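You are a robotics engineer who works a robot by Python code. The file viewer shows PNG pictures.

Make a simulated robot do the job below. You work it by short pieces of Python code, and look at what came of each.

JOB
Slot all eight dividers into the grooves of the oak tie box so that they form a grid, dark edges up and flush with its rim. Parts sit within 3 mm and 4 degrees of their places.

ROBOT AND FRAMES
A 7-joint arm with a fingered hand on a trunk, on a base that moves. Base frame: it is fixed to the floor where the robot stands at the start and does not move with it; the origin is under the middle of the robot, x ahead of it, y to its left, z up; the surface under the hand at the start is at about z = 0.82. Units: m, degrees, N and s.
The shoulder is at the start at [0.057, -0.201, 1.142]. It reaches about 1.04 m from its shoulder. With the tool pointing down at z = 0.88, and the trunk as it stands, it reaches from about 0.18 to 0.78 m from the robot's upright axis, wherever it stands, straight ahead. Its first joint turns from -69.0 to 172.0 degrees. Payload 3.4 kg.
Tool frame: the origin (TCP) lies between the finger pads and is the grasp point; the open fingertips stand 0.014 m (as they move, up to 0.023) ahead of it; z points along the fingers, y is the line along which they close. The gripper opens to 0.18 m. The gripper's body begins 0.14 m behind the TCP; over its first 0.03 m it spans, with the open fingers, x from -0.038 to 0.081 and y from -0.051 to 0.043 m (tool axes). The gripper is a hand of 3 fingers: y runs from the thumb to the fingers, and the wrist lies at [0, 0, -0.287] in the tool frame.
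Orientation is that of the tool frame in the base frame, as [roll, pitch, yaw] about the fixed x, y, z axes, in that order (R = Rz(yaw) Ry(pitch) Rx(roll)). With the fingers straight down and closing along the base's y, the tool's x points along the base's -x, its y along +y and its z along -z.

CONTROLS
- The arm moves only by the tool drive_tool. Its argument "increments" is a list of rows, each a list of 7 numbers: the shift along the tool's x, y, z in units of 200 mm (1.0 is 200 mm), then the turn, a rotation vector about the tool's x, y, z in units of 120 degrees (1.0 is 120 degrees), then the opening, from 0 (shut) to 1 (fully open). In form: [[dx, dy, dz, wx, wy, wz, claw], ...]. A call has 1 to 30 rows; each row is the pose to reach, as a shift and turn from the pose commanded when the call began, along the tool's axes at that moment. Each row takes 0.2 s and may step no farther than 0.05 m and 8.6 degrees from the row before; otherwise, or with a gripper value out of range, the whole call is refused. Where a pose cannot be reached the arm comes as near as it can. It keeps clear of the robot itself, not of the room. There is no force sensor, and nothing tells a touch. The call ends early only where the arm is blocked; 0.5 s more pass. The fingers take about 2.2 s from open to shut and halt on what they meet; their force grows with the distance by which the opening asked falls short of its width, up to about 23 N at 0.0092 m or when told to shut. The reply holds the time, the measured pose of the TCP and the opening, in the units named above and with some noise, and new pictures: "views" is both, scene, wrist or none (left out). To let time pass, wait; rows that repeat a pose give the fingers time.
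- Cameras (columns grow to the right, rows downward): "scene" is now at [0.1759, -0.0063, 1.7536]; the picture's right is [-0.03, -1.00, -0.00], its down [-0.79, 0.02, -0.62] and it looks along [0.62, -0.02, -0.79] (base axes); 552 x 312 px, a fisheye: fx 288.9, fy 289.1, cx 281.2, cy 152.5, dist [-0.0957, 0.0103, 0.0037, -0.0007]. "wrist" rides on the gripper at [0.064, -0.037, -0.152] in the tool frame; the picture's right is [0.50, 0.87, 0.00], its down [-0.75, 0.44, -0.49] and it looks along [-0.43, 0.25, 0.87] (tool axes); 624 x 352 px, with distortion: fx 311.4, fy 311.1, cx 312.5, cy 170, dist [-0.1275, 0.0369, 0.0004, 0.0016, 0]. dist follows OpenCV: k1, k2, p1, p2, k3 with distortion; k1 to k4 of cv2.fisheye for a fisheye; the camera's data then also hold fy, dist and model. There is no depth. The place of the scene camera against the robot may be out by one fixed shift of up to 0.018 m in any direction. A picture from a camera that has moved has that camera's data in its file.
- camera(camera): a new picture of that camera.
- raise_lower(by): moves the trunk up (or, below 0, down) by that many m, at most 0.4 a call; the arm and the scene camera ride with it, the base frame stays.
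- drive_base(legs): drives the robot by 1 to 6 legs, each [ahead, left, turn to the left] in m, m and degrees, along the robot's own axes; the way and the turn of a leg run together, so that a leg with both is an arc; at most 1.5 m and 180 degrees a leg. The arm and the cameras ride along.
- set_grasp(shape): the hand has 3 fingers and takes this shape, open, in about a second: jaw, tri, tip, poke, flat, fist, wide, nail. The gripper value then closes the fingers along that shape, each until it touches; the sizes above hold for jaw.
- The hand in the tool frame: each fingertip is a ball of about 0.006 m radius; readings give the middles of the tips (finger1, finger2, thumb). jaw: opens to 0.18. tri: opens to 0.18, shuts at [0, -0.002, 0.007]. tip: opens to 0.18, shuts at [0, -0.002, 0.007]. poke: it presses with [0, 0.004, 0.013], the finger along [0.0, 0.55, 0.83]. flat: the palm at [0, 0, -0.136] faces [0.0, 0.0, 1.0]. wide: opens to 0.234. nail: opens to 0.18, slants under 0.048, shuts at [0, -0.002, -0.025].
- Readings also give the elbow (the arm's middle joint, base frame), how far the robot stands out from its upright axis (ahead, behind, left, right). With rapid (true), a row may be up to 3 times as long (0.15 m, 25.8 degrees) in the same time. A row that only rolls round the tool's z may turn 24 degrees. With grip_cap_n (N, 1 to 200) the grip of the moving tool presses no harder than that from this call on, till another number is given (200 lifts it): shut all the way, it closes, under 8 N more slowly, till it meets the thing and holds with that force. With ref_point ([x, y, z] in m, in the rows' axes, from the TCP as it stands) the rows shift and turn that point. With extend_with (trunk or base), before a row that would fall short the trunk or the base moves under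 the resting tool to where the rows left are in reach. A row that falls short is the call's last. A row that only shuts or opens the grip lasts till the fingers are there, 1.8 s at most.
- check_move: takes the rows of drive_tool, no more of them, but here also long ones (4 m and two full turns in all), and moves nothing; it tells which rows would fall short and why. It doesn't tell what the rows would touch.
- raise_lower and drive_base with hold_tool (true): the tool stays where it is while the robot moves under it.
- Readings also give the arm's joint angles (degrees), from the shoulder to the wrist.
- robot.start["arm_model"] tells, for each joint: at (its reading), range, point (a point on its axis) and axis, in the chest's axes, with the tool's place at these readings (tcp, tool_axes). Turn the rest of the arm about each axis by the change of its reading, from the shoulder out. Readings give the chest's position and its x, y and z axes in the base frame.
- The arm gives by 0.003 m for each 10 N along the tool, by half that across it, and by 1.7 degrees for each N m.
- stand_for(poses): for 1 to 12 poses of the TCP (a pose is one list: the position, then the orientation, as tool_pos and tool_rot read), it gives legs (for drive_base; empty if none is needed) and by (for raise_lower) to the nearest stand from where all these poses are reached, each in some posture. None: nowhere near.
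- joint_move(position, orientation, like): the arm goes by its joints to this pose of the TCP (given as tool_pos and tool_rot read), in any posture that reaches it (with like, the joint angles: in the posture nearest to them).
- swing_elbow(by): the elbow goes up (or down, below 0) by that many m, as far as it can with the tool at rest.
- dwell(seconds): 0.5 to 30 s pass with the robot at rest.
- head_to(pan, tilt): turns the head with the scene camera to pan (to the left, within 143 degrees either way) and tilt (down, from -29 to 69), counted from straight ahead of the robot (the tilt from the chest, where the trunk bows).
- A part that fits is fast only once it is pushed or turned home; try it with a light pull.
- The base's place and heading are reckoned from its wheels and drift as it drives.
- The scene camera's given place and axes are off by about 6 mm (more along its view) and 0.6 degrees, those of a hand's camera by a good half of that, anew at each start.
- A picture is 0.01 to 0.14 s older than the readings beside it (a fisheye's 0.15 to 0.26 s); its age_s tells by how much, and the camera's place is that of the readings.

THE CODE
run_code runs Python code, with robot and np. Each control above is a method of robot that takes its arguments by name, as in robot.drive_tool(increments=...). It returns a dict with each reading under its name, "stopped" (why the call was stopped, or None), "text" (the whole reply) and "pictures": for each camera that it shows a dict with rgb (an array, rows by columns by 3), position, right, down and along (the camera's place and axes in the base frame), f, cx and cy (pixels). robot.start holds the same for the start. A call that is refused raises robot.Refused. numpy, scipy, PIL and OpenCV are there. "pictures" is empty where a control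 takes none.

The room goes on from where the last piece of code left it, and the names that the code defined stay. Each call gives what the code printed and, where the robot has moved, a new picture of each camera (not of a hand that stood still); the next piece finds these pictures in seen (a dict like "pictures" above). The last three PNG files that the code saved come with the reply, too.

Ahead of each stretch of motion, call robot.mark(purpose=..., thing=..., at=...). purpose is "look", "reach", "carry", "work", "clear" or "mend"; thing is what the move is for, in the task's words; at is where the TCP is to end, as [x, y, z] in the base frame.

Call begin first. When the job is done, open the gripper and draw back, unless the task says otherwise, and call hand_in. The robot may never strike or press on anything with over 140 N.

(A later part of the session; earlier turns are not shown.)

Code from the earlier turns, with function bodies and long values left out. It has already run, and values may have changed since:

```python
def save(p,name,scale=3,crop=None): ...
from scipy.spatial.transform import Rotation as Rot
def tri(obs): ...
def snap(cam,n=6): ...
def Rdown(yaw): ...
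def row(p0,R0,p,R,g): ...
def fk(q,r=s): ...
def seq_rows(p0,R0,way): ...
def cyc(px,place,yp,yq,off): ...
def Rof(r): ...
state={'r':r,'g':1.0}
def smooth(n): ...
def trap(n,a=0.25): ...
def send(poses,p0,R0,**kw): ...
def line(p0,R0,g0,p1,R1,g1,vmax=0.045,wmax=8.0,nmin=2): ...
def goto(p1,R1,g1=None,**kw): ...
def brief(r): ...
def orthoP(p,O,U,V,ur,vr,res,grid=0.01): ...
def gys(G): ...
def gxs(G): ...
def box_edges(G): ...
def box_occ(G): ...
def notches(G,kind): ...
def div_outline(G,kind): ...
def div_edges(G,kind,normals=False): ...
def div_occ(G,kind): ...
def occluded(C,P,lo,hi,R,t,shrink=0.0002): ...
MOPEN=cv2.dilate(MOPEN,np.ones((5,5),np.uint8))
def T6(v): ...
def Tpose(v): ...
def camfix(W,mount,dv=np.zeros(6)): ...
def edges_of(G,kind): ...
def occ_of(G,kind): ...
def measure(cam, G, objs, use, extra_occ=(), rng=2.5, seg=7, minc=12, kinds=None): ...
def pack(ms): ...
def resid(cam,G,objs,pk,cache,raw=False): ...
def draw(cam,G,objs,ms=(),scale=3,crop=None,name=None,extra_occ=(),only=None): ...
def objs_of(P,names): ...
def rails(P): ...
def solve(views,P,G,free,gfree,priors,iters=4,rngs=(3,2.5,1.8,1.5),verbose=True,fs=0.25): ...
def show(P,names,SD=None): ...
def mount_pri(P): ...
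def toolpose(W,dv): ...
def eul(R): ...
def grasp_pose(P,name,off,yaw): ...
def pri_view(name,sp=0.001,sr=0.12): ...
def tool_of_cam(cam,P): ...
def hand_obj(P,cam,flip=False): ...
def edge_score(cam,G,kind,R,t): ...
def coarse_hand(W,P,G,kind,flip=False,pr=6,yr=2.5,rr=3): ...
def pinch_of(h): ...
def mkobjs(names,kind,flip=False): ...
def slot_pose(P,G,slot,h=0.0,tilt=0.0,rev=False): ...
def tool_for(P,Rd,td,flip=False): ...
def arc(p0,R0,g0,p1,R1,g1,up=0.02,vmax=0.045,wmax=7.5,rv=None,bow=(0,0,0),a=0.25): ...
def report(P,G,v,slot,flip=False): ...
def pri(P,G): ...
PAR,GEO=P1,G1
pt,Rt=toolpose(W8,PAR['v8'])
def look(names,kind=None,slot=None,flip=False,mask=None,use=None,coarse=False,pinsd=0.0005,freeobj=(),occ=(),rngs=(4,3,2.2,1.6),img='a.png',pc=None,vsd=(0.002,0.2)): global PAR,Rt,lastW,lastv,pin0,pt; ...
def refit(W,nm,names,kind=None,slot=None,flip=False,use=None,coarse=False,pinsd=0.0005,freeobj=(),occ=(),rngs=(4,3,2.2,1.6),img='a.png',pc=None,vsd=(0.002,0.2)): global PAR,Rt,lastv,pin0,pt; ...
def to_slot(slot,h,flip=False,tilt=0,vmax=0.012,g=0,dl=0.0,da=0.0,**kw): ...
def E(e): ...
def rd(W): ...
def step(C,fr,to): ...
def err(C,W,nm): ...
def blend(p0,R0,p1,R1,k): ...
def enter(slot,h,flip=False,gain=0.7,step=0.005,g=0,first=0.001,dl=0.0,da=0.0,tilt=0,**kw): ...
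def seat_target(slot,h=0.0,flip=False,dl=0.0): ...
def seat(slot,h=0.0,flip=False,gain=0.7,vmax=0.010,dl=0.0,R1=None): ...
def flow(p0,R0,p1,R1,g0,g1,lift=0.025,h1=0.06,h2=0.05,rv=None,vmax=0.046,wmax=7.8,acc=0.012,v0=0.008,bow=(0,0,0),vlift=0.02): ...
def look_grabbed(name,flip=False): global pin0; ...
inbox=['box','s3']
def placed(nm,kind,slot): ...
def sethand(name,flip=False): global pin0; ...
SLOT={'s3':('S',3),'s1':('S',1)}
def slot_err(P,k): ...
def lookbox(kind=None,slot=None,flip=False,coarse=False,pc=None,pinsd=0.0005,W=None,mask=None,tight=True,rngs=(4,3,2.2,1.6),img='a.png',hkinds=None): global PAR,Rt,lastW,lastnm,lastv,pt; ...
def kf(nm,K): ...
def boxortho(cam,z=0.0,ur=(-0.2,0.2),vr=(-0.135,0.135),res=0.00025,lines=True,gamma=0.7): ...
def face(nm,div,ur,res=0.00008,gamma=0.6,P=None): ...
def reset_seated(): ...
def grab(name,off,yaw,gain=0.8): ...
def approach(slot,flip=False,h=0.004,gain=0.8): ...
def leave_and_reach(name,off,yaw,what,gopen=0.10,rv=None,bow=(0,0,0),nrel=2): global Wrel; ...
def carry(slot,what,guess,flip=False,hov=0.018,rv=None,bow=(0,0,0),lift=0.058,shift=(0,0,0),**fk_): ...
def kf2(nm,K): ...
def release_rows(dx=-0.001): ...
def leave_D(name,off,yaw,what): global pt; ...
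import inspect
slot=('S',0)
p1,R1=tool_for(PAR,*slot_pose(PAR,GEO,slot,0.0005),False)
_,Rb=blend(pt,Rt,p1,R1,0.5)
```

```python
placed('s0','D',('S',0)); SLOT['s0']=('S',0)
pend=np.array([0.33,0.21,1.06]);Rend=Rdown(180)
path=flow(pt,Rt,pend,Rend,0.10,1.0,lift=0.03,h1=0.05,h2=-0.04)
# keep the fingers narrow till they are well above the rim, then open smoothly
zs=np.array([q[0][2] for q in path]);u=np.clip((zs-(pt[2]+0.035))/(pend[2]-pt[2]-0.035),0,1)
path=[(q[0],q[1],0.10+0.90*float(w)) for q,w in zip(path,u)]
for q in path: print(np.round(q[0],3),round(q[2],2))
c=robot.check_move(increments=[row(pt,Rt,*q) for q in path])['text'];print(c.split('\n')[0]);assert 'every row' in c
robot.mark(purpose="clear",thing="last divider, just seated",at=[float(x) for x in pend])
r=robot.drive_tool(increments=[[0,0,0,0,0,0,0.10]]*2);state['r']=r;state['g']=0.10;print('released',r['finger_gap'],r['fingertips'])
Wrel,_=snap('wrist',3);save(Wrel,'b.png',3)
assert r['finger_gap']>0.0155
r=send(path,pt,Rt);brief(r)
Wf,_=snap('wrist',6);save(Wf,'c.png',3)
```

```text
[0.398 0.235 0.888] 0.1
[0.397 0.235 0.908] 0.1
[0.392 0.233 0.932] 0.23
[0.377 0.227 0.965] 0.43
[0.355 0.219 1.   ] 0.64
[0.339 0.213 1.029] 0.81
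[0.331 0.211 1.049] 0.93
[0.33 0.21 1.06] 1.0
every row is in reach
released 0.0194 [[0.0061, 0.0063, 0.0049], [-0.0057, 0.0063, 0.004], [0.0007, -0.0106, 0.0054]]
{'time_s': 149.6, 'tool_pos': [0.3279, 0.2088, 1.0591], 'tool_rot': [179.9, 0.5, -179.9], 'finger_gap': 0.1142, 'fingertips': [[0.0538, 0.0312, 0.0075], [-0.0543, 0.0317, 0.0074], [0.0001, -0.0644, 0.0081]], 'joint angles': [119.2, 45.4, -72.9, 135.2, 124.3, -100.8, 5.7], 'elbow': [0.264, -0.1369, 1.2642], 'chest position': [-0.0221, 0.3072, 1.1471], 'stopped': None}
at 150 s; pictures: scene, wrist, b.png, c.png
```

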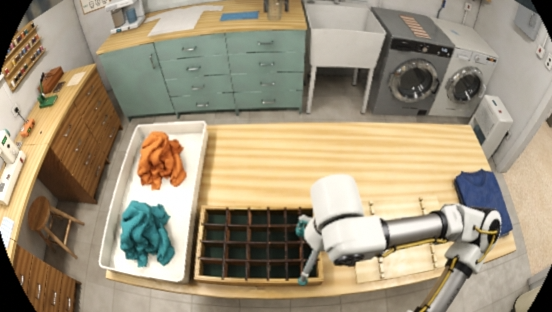

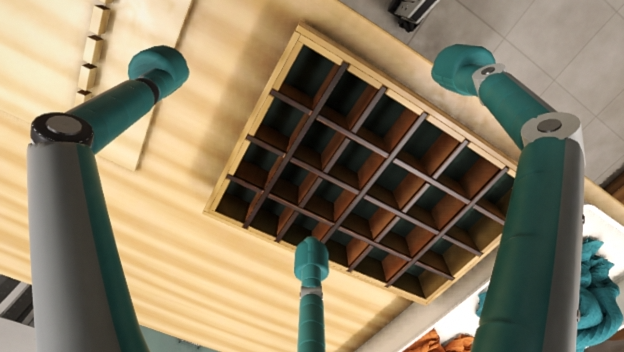

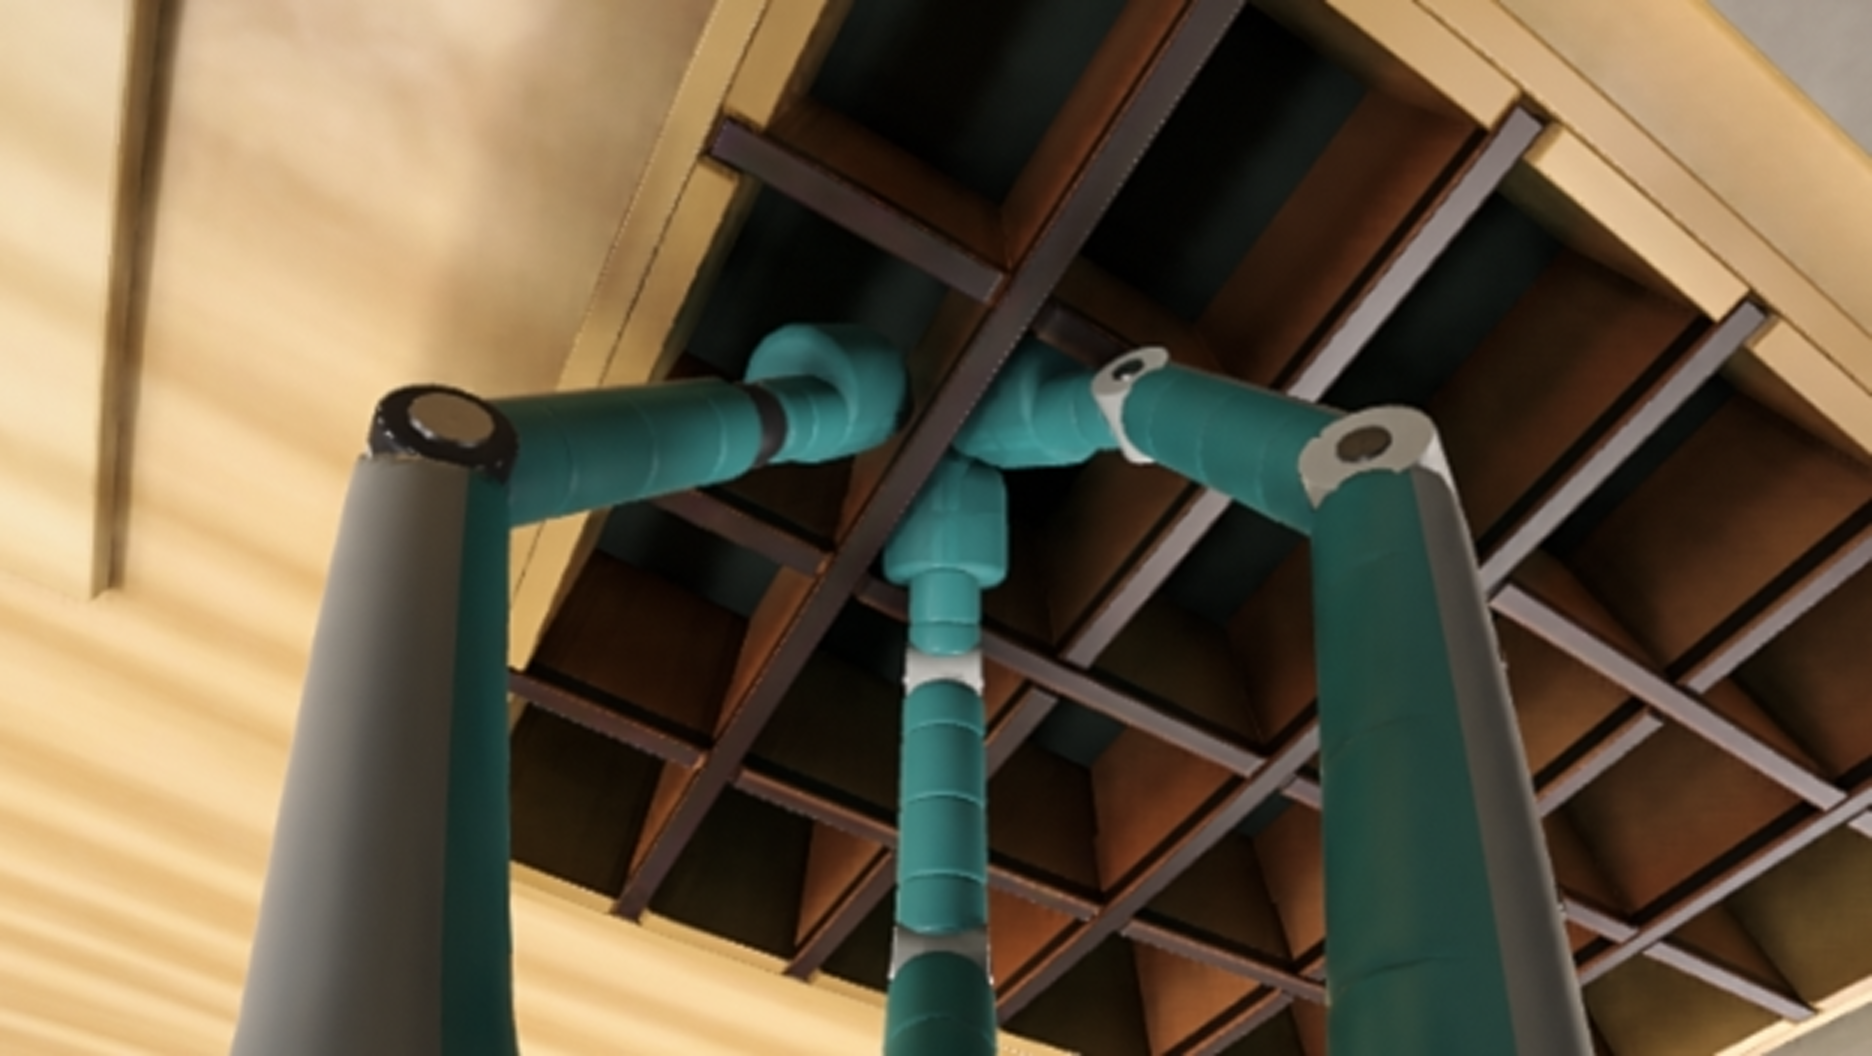

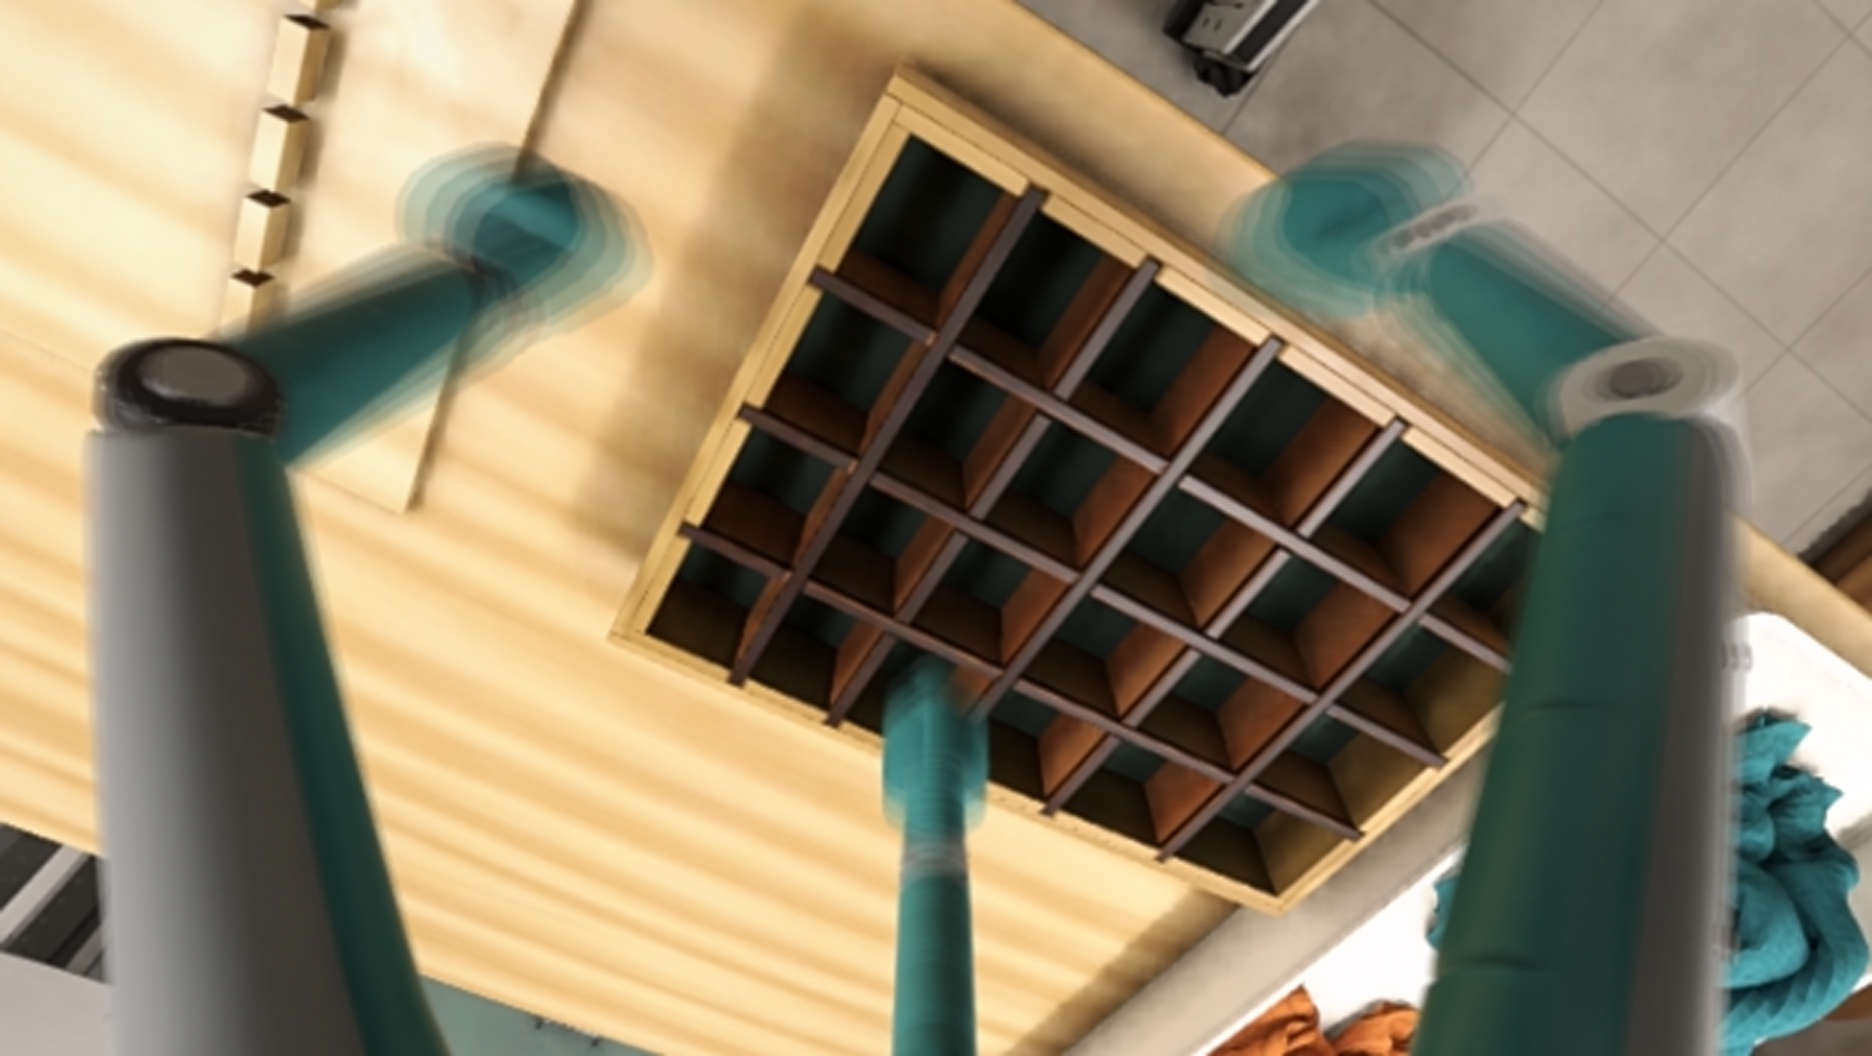

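```python
v=lookbox(mask=MOPEN,tight=False,hkinds=kf)
save(lastW,'b.png',6,(190,10,560,320))
S,_=snap('scene',4);save(S,'c.png',3)
```

```text
v58 {'l1': 32, 'l0': 30, 's0': 36, 's3': 22, 'box': 110, 's1': 25, 's2': 27, 'l2': 25, 's4': 23} median|e| 0.070
v58    [-0.12, 0.87, 0.75] mm  [0.028, 0.024, -0.04] deg  sd [0.31, 0.2, 0.36, 0.03, 0.06, 0.02]
   s3 along/across/up [-0.23  0.09 -0.37] [ 0.11 -0.04 -0.02]
   s1 along/across/up [-0.43  0.3  -0.52] [ 0.16  0.04 -0.04]
   l0 along/across/up [ 0.15  0.16 -0.8 ] [ 0.01 -0.01  0.01]
   l1 along/across/up [1.04 0.28 0.93] [ 0.02 -0.02  0.01]
   l2 along/across/up [-0.06  0.11 -3.39] [0.02 1.78 0.05]
   s4 along/across/up [-0.26  0.05 -0.25] [ 0.04 -0.03 -0.01]
   s2 along/across/up [ 0.08  0.01 -0.53] [-0.16 -0.09 -0.01]
   s0 along/across/up [-0.3   0.26 -0.61] [-0.47 -0.21 -0.07]
tool [0.3272 0.2088 1.0603] [ 179.92    0.38 -179.95]
at 150 s; pictures: a.png, c.png
```

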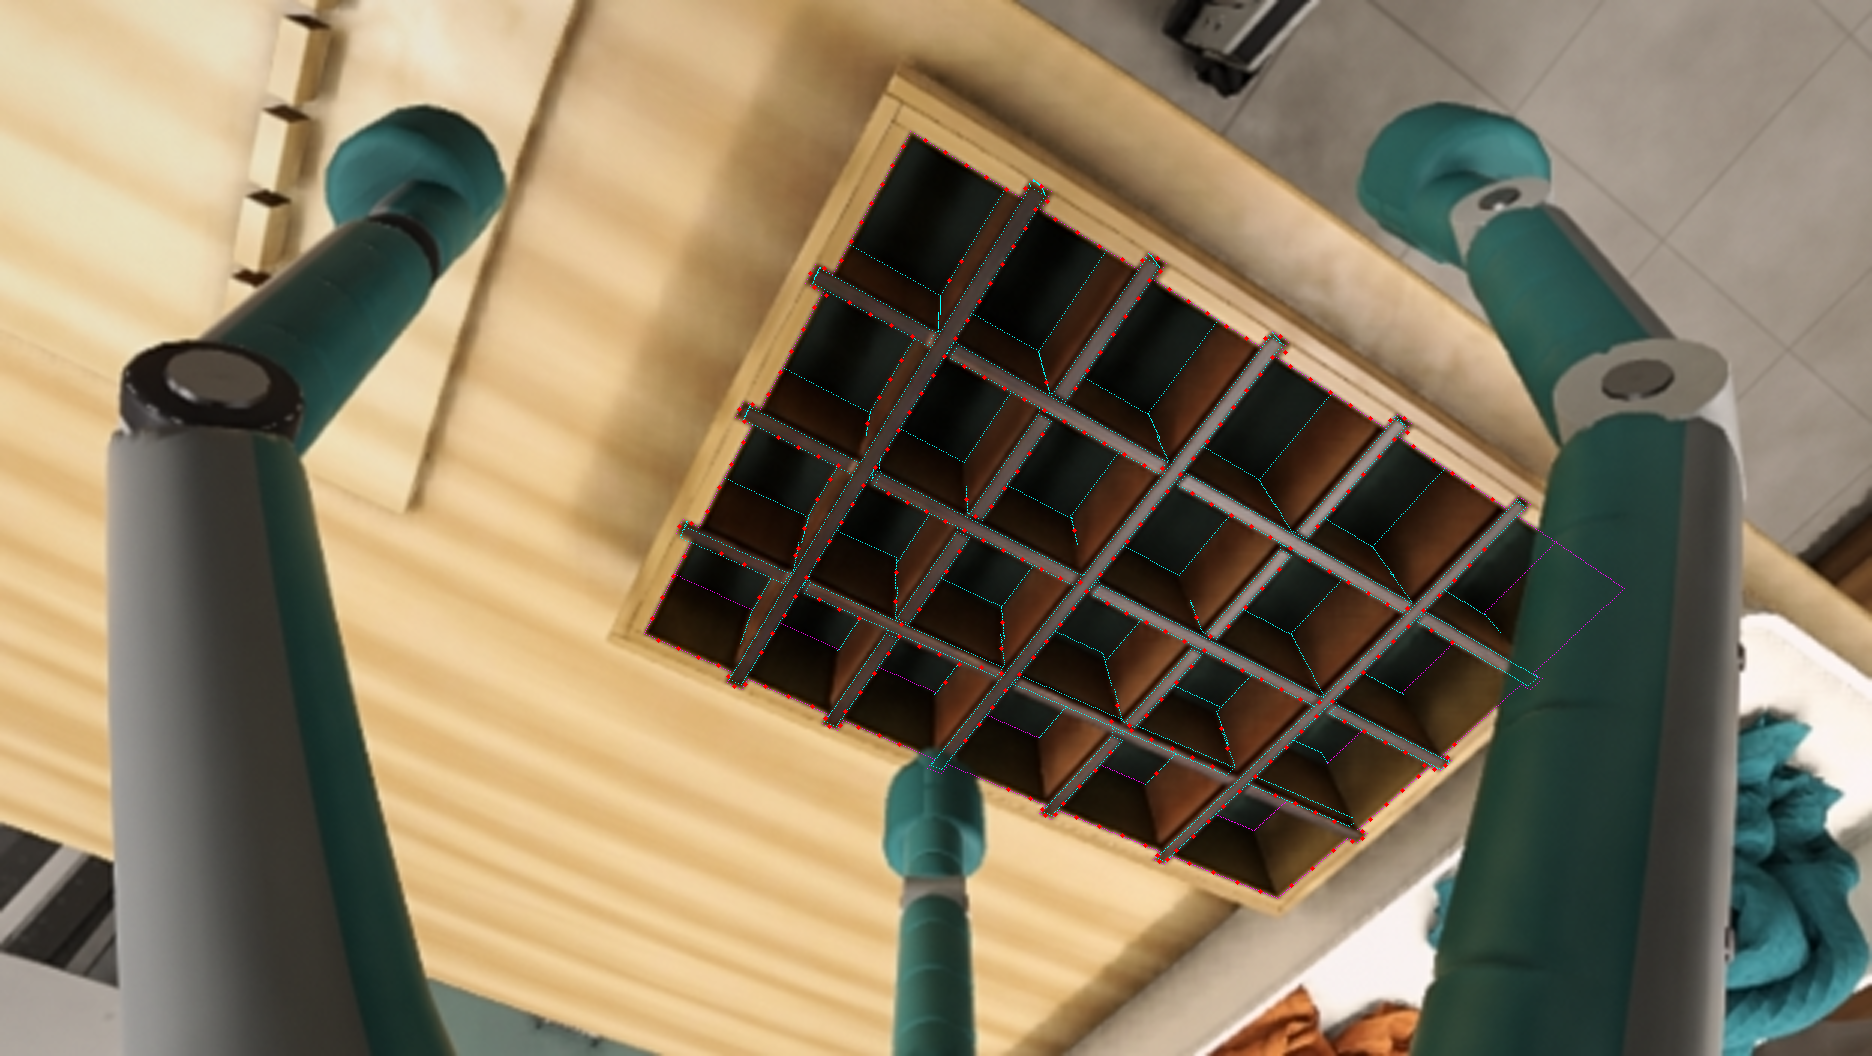

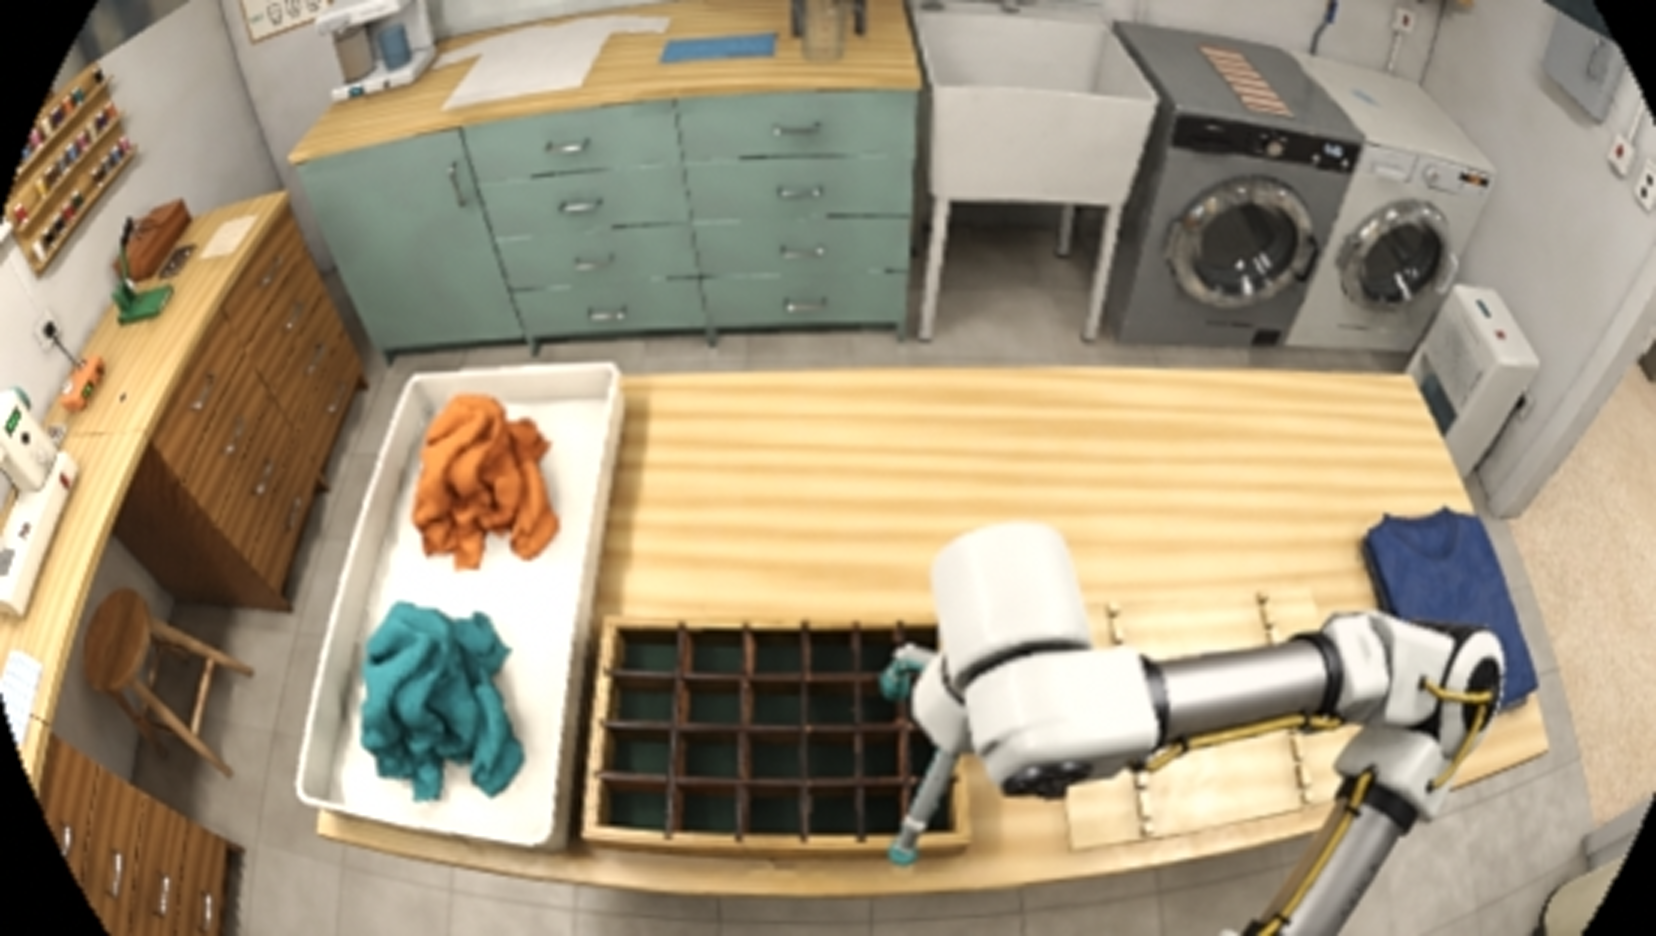

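```python
for k in inbox[1:]:
    R,t=slot_pose(PAR,GEO,SLOT[k]);PAR[k]=np.r_[t,Rot.from_matrix(R).as_euler('xyz')]
W58=lastW
v=lookbox(W=W58,mask=MOPEN,tight=False,hkinds=kf,rngs=(1.4,1.3,1.2))
for k in inbox[1:]:
    R,t=slot_pose(PAR,GEO,SLOT[k]);PAR[k]=np.r_[t,Rot.from_matrix(R).as_euler('xyz')]
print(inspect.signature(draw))
v2=lookbox(W=W58,mask=MOPEN,tight=True,hkinds=kf,rngs=(1.4,1.3,1.2),img=None)
draw(v2['cam'],GEO,v2['o'],v2['ms'],8,(300,170,520,310),'d.png')
save(W58,'e.png',8,(300,170,520,310))
```

```text
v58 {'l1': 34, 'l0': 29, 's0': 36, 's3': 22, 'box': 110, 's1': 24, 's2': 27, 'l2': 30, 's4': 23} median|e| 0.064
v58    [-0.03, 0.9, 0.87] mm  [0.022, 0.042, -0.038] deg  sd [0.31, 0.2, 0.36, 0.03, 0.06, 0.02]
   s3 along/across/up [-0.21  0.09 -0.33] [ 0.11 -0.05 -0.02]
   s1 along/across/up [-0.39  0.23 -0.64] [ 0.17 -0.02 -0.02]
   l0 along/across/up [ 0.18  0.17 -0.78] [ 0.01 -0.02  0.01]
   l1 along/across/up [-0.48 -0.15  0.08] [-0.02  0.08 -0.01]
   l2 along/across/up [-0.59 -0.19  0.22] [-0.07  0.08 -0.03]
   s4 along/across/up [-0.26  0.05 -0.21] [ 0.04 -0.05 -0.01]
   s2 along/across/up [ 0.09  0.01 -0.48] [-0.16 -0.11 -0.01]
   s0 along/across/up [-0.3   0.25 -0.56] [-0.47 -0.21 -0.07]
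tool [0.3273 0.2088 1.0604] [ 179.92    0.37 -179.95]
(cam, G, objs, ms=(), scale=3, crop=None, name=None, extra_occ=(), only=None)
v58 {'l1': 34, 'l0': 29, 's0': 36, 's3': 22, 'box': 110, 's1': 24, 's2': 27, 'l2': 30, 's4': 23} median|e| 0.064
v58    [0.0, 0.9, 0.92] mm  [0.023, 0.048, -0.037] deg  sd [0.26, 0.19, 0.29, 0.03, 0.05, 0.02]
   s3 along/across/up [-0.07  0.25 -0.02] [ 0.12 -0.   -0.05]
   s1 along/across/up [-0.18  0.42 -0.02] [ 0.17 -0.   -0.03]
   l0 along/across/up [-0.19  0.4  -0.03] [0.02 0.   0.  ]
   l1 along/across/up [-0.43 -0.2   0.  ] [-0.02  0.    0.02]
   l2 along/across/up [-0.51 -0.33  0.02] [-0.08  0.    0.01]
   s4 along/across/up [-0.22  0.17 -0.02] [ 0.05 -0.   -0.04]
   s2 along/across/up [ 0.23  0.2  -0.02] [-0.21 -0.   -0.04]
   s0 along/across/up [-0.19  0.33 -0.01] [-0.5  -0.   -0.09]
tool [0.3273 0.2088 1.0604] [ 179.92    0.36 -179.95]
at 150 s; pictures: a.png, d.png, e.png
```

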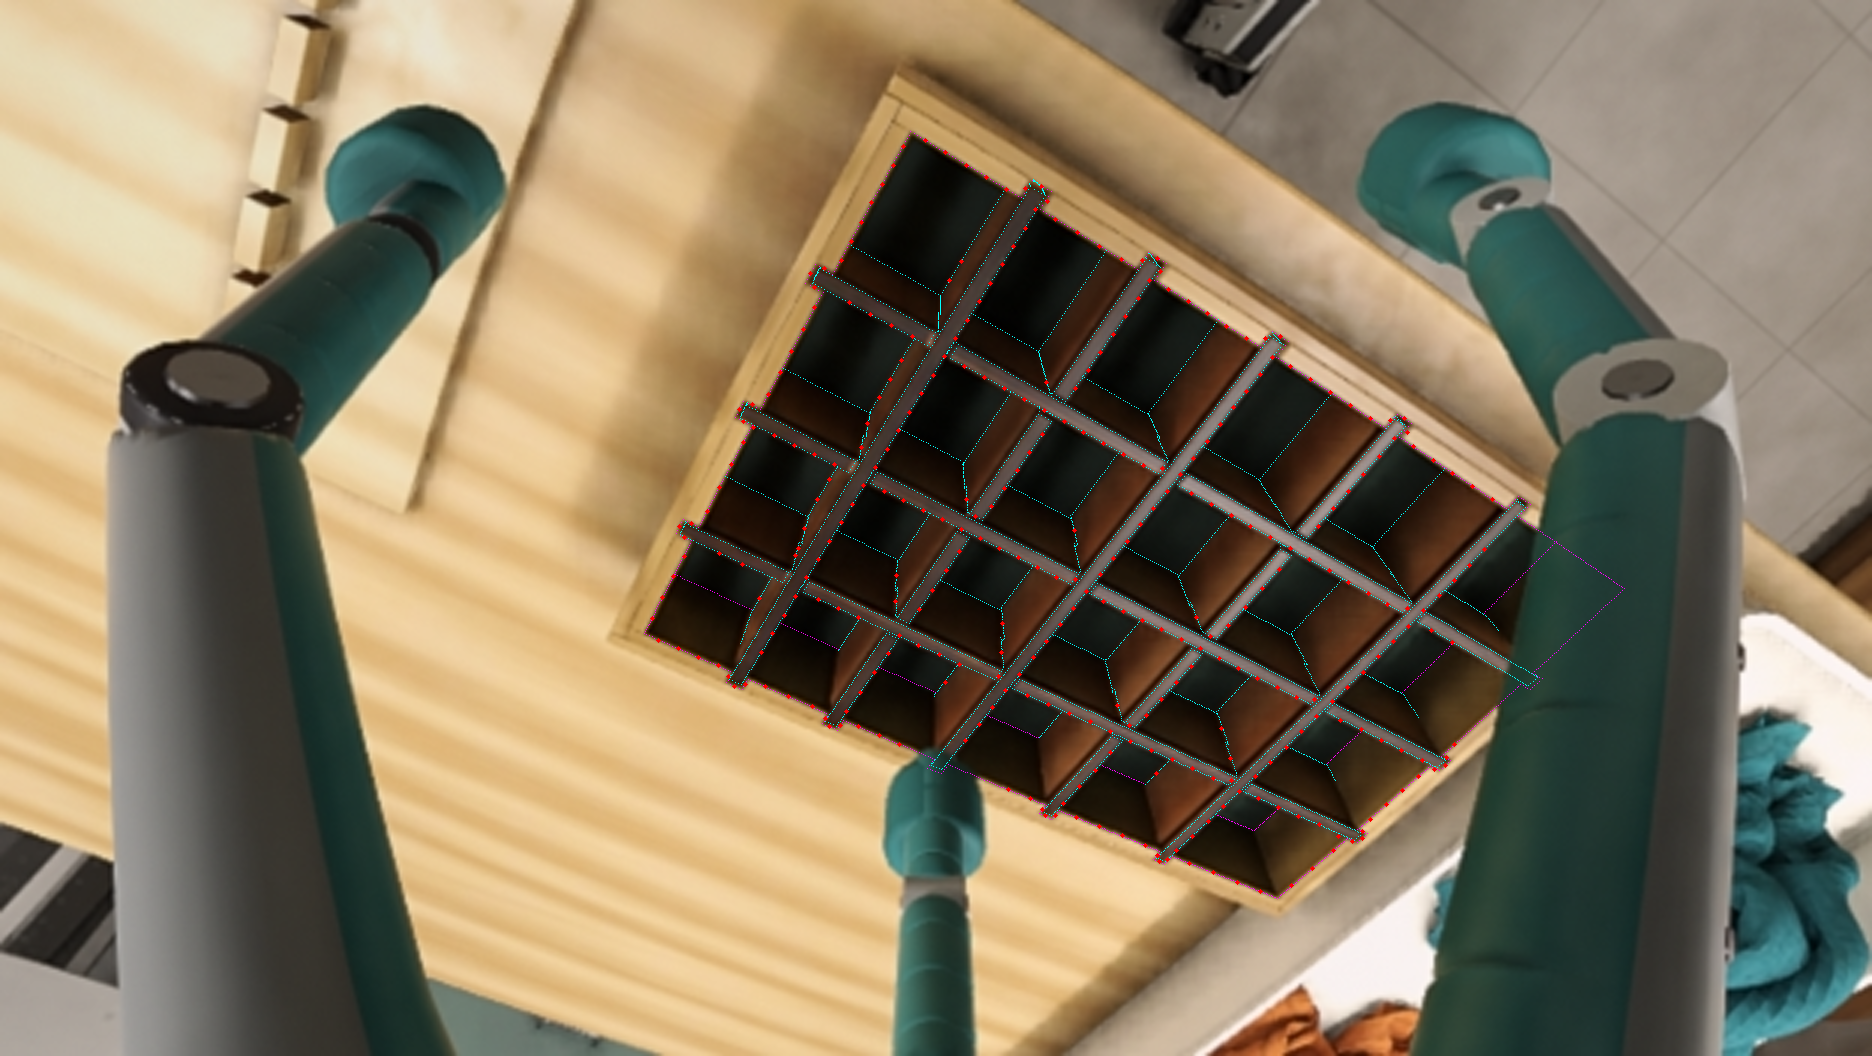

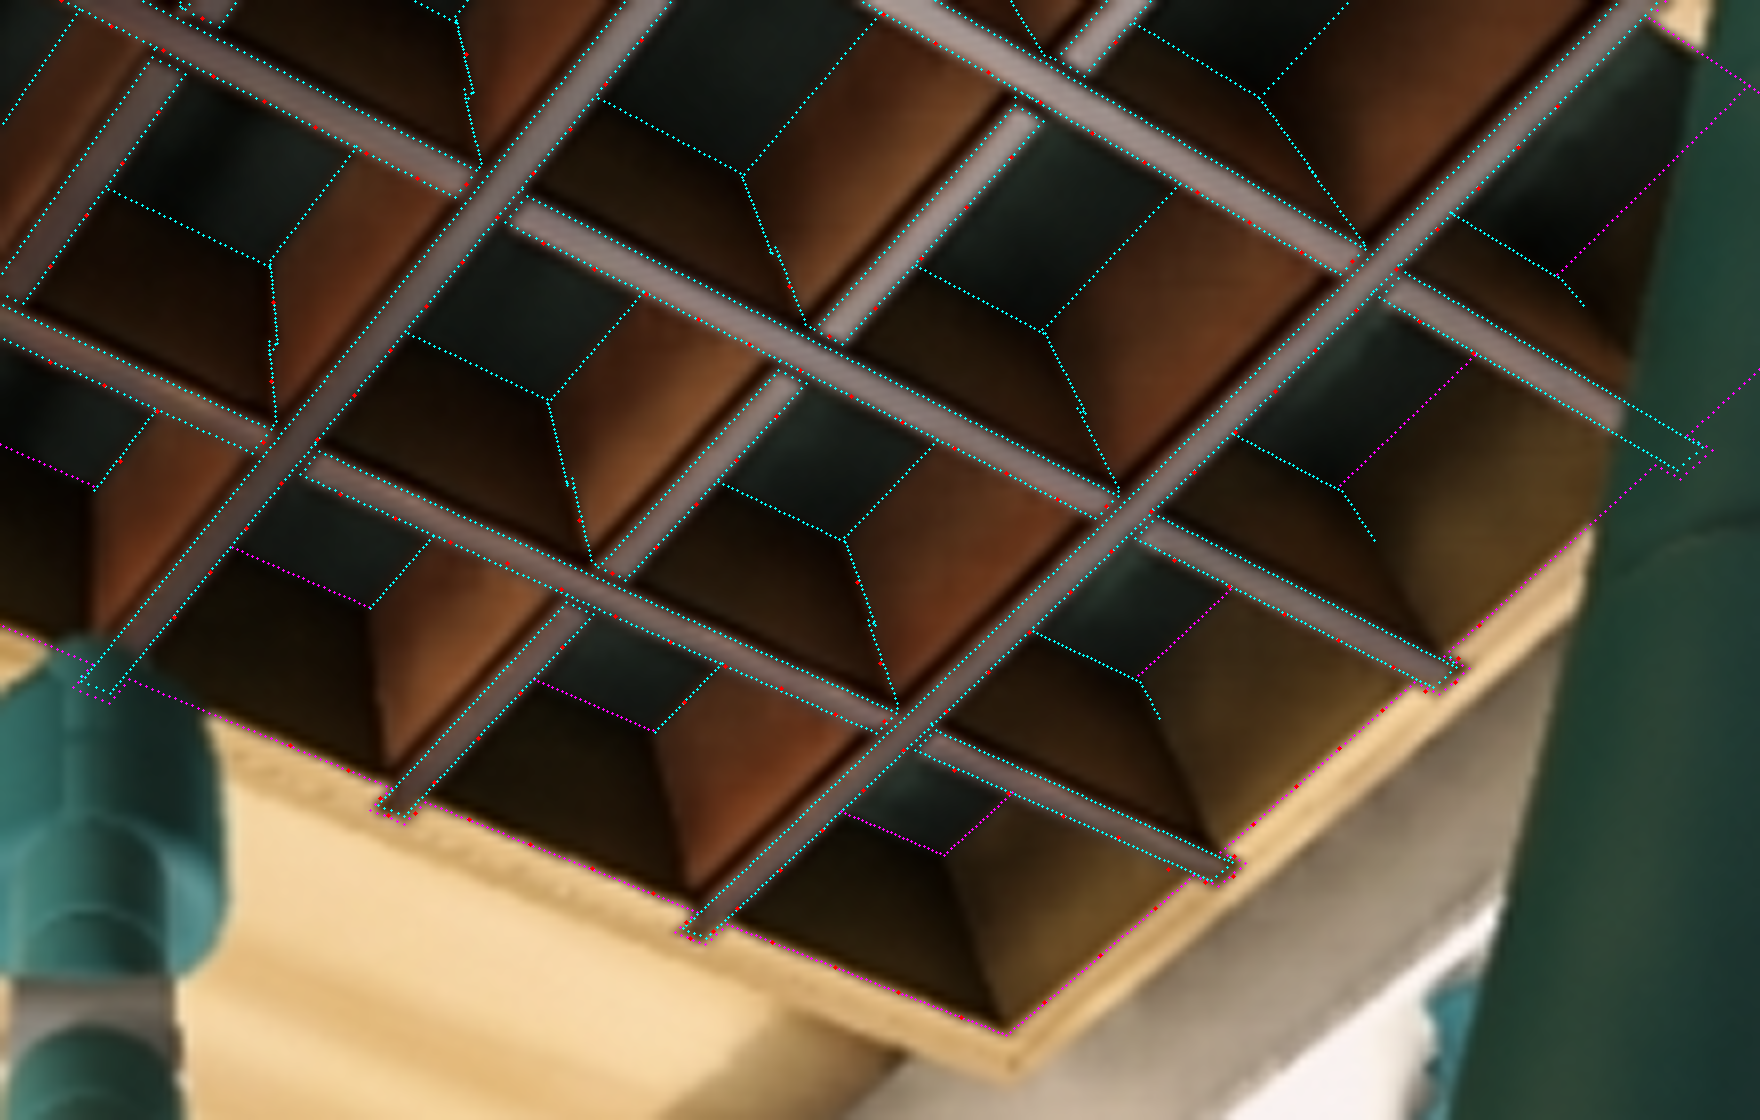

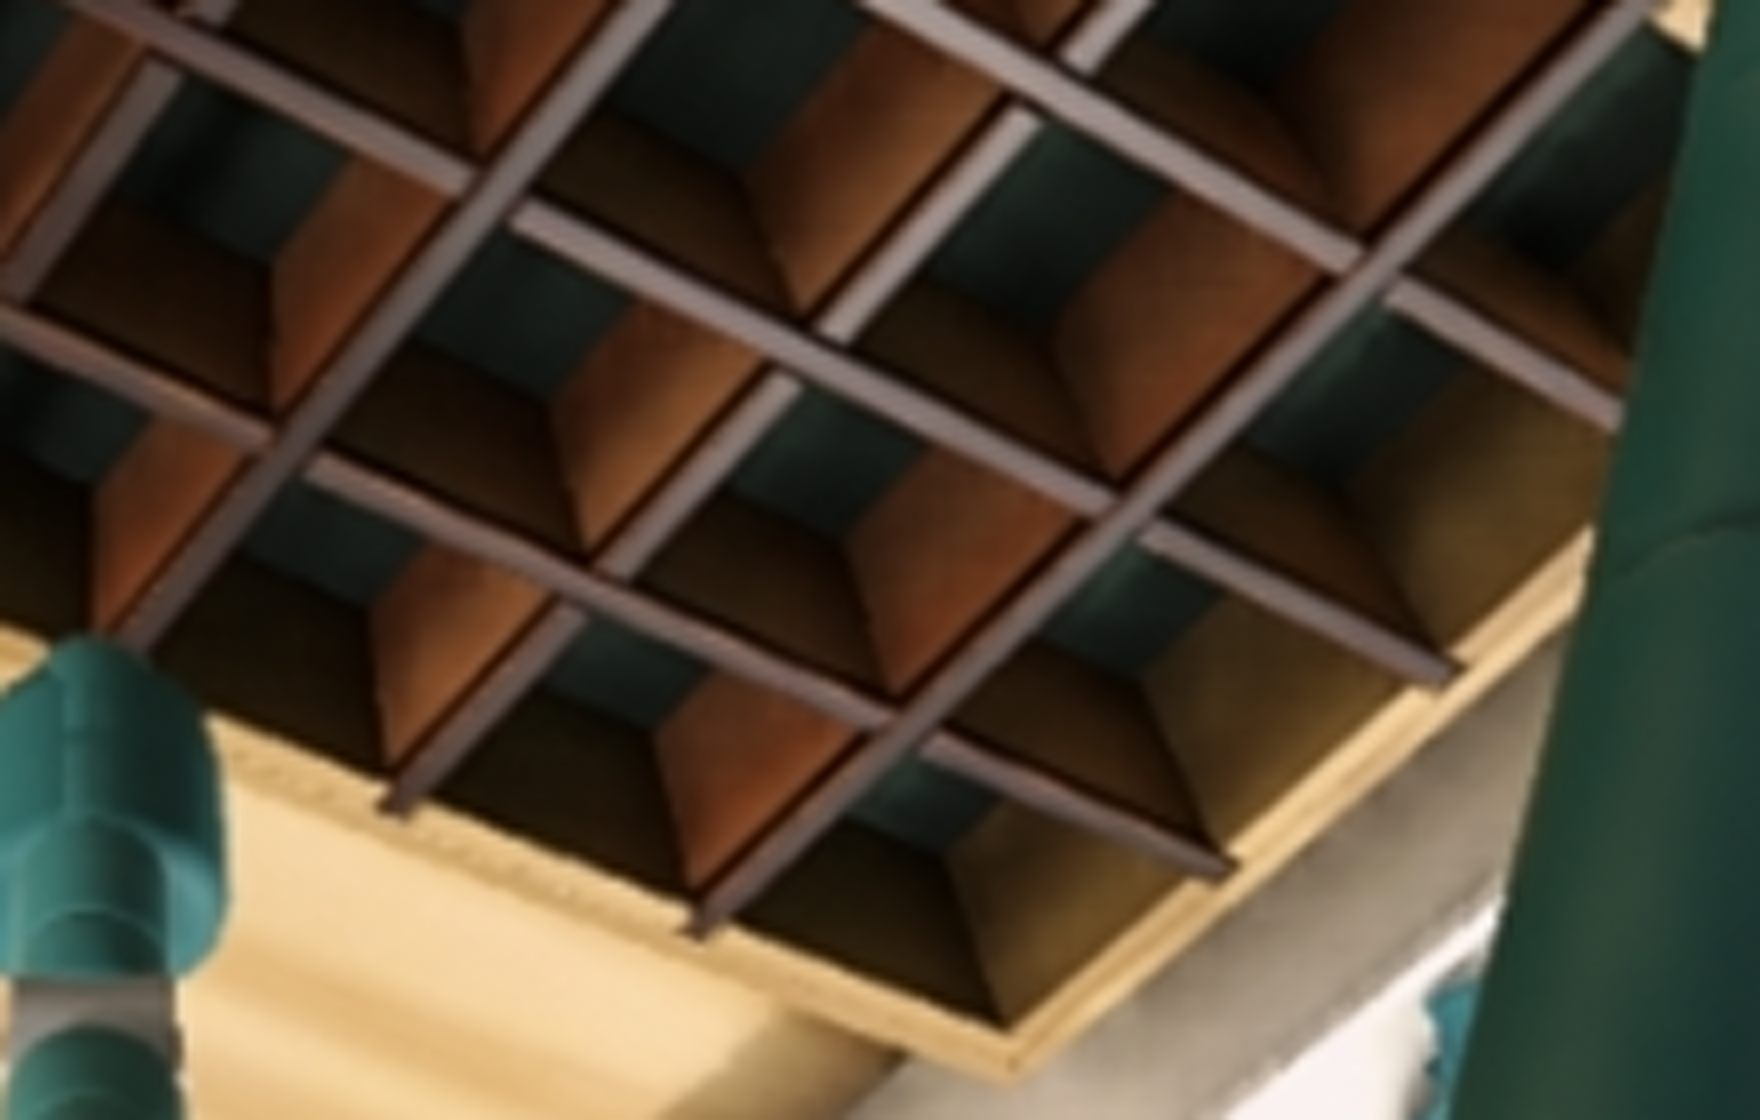

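Request:
hand_in()

```text
Handed in.
```

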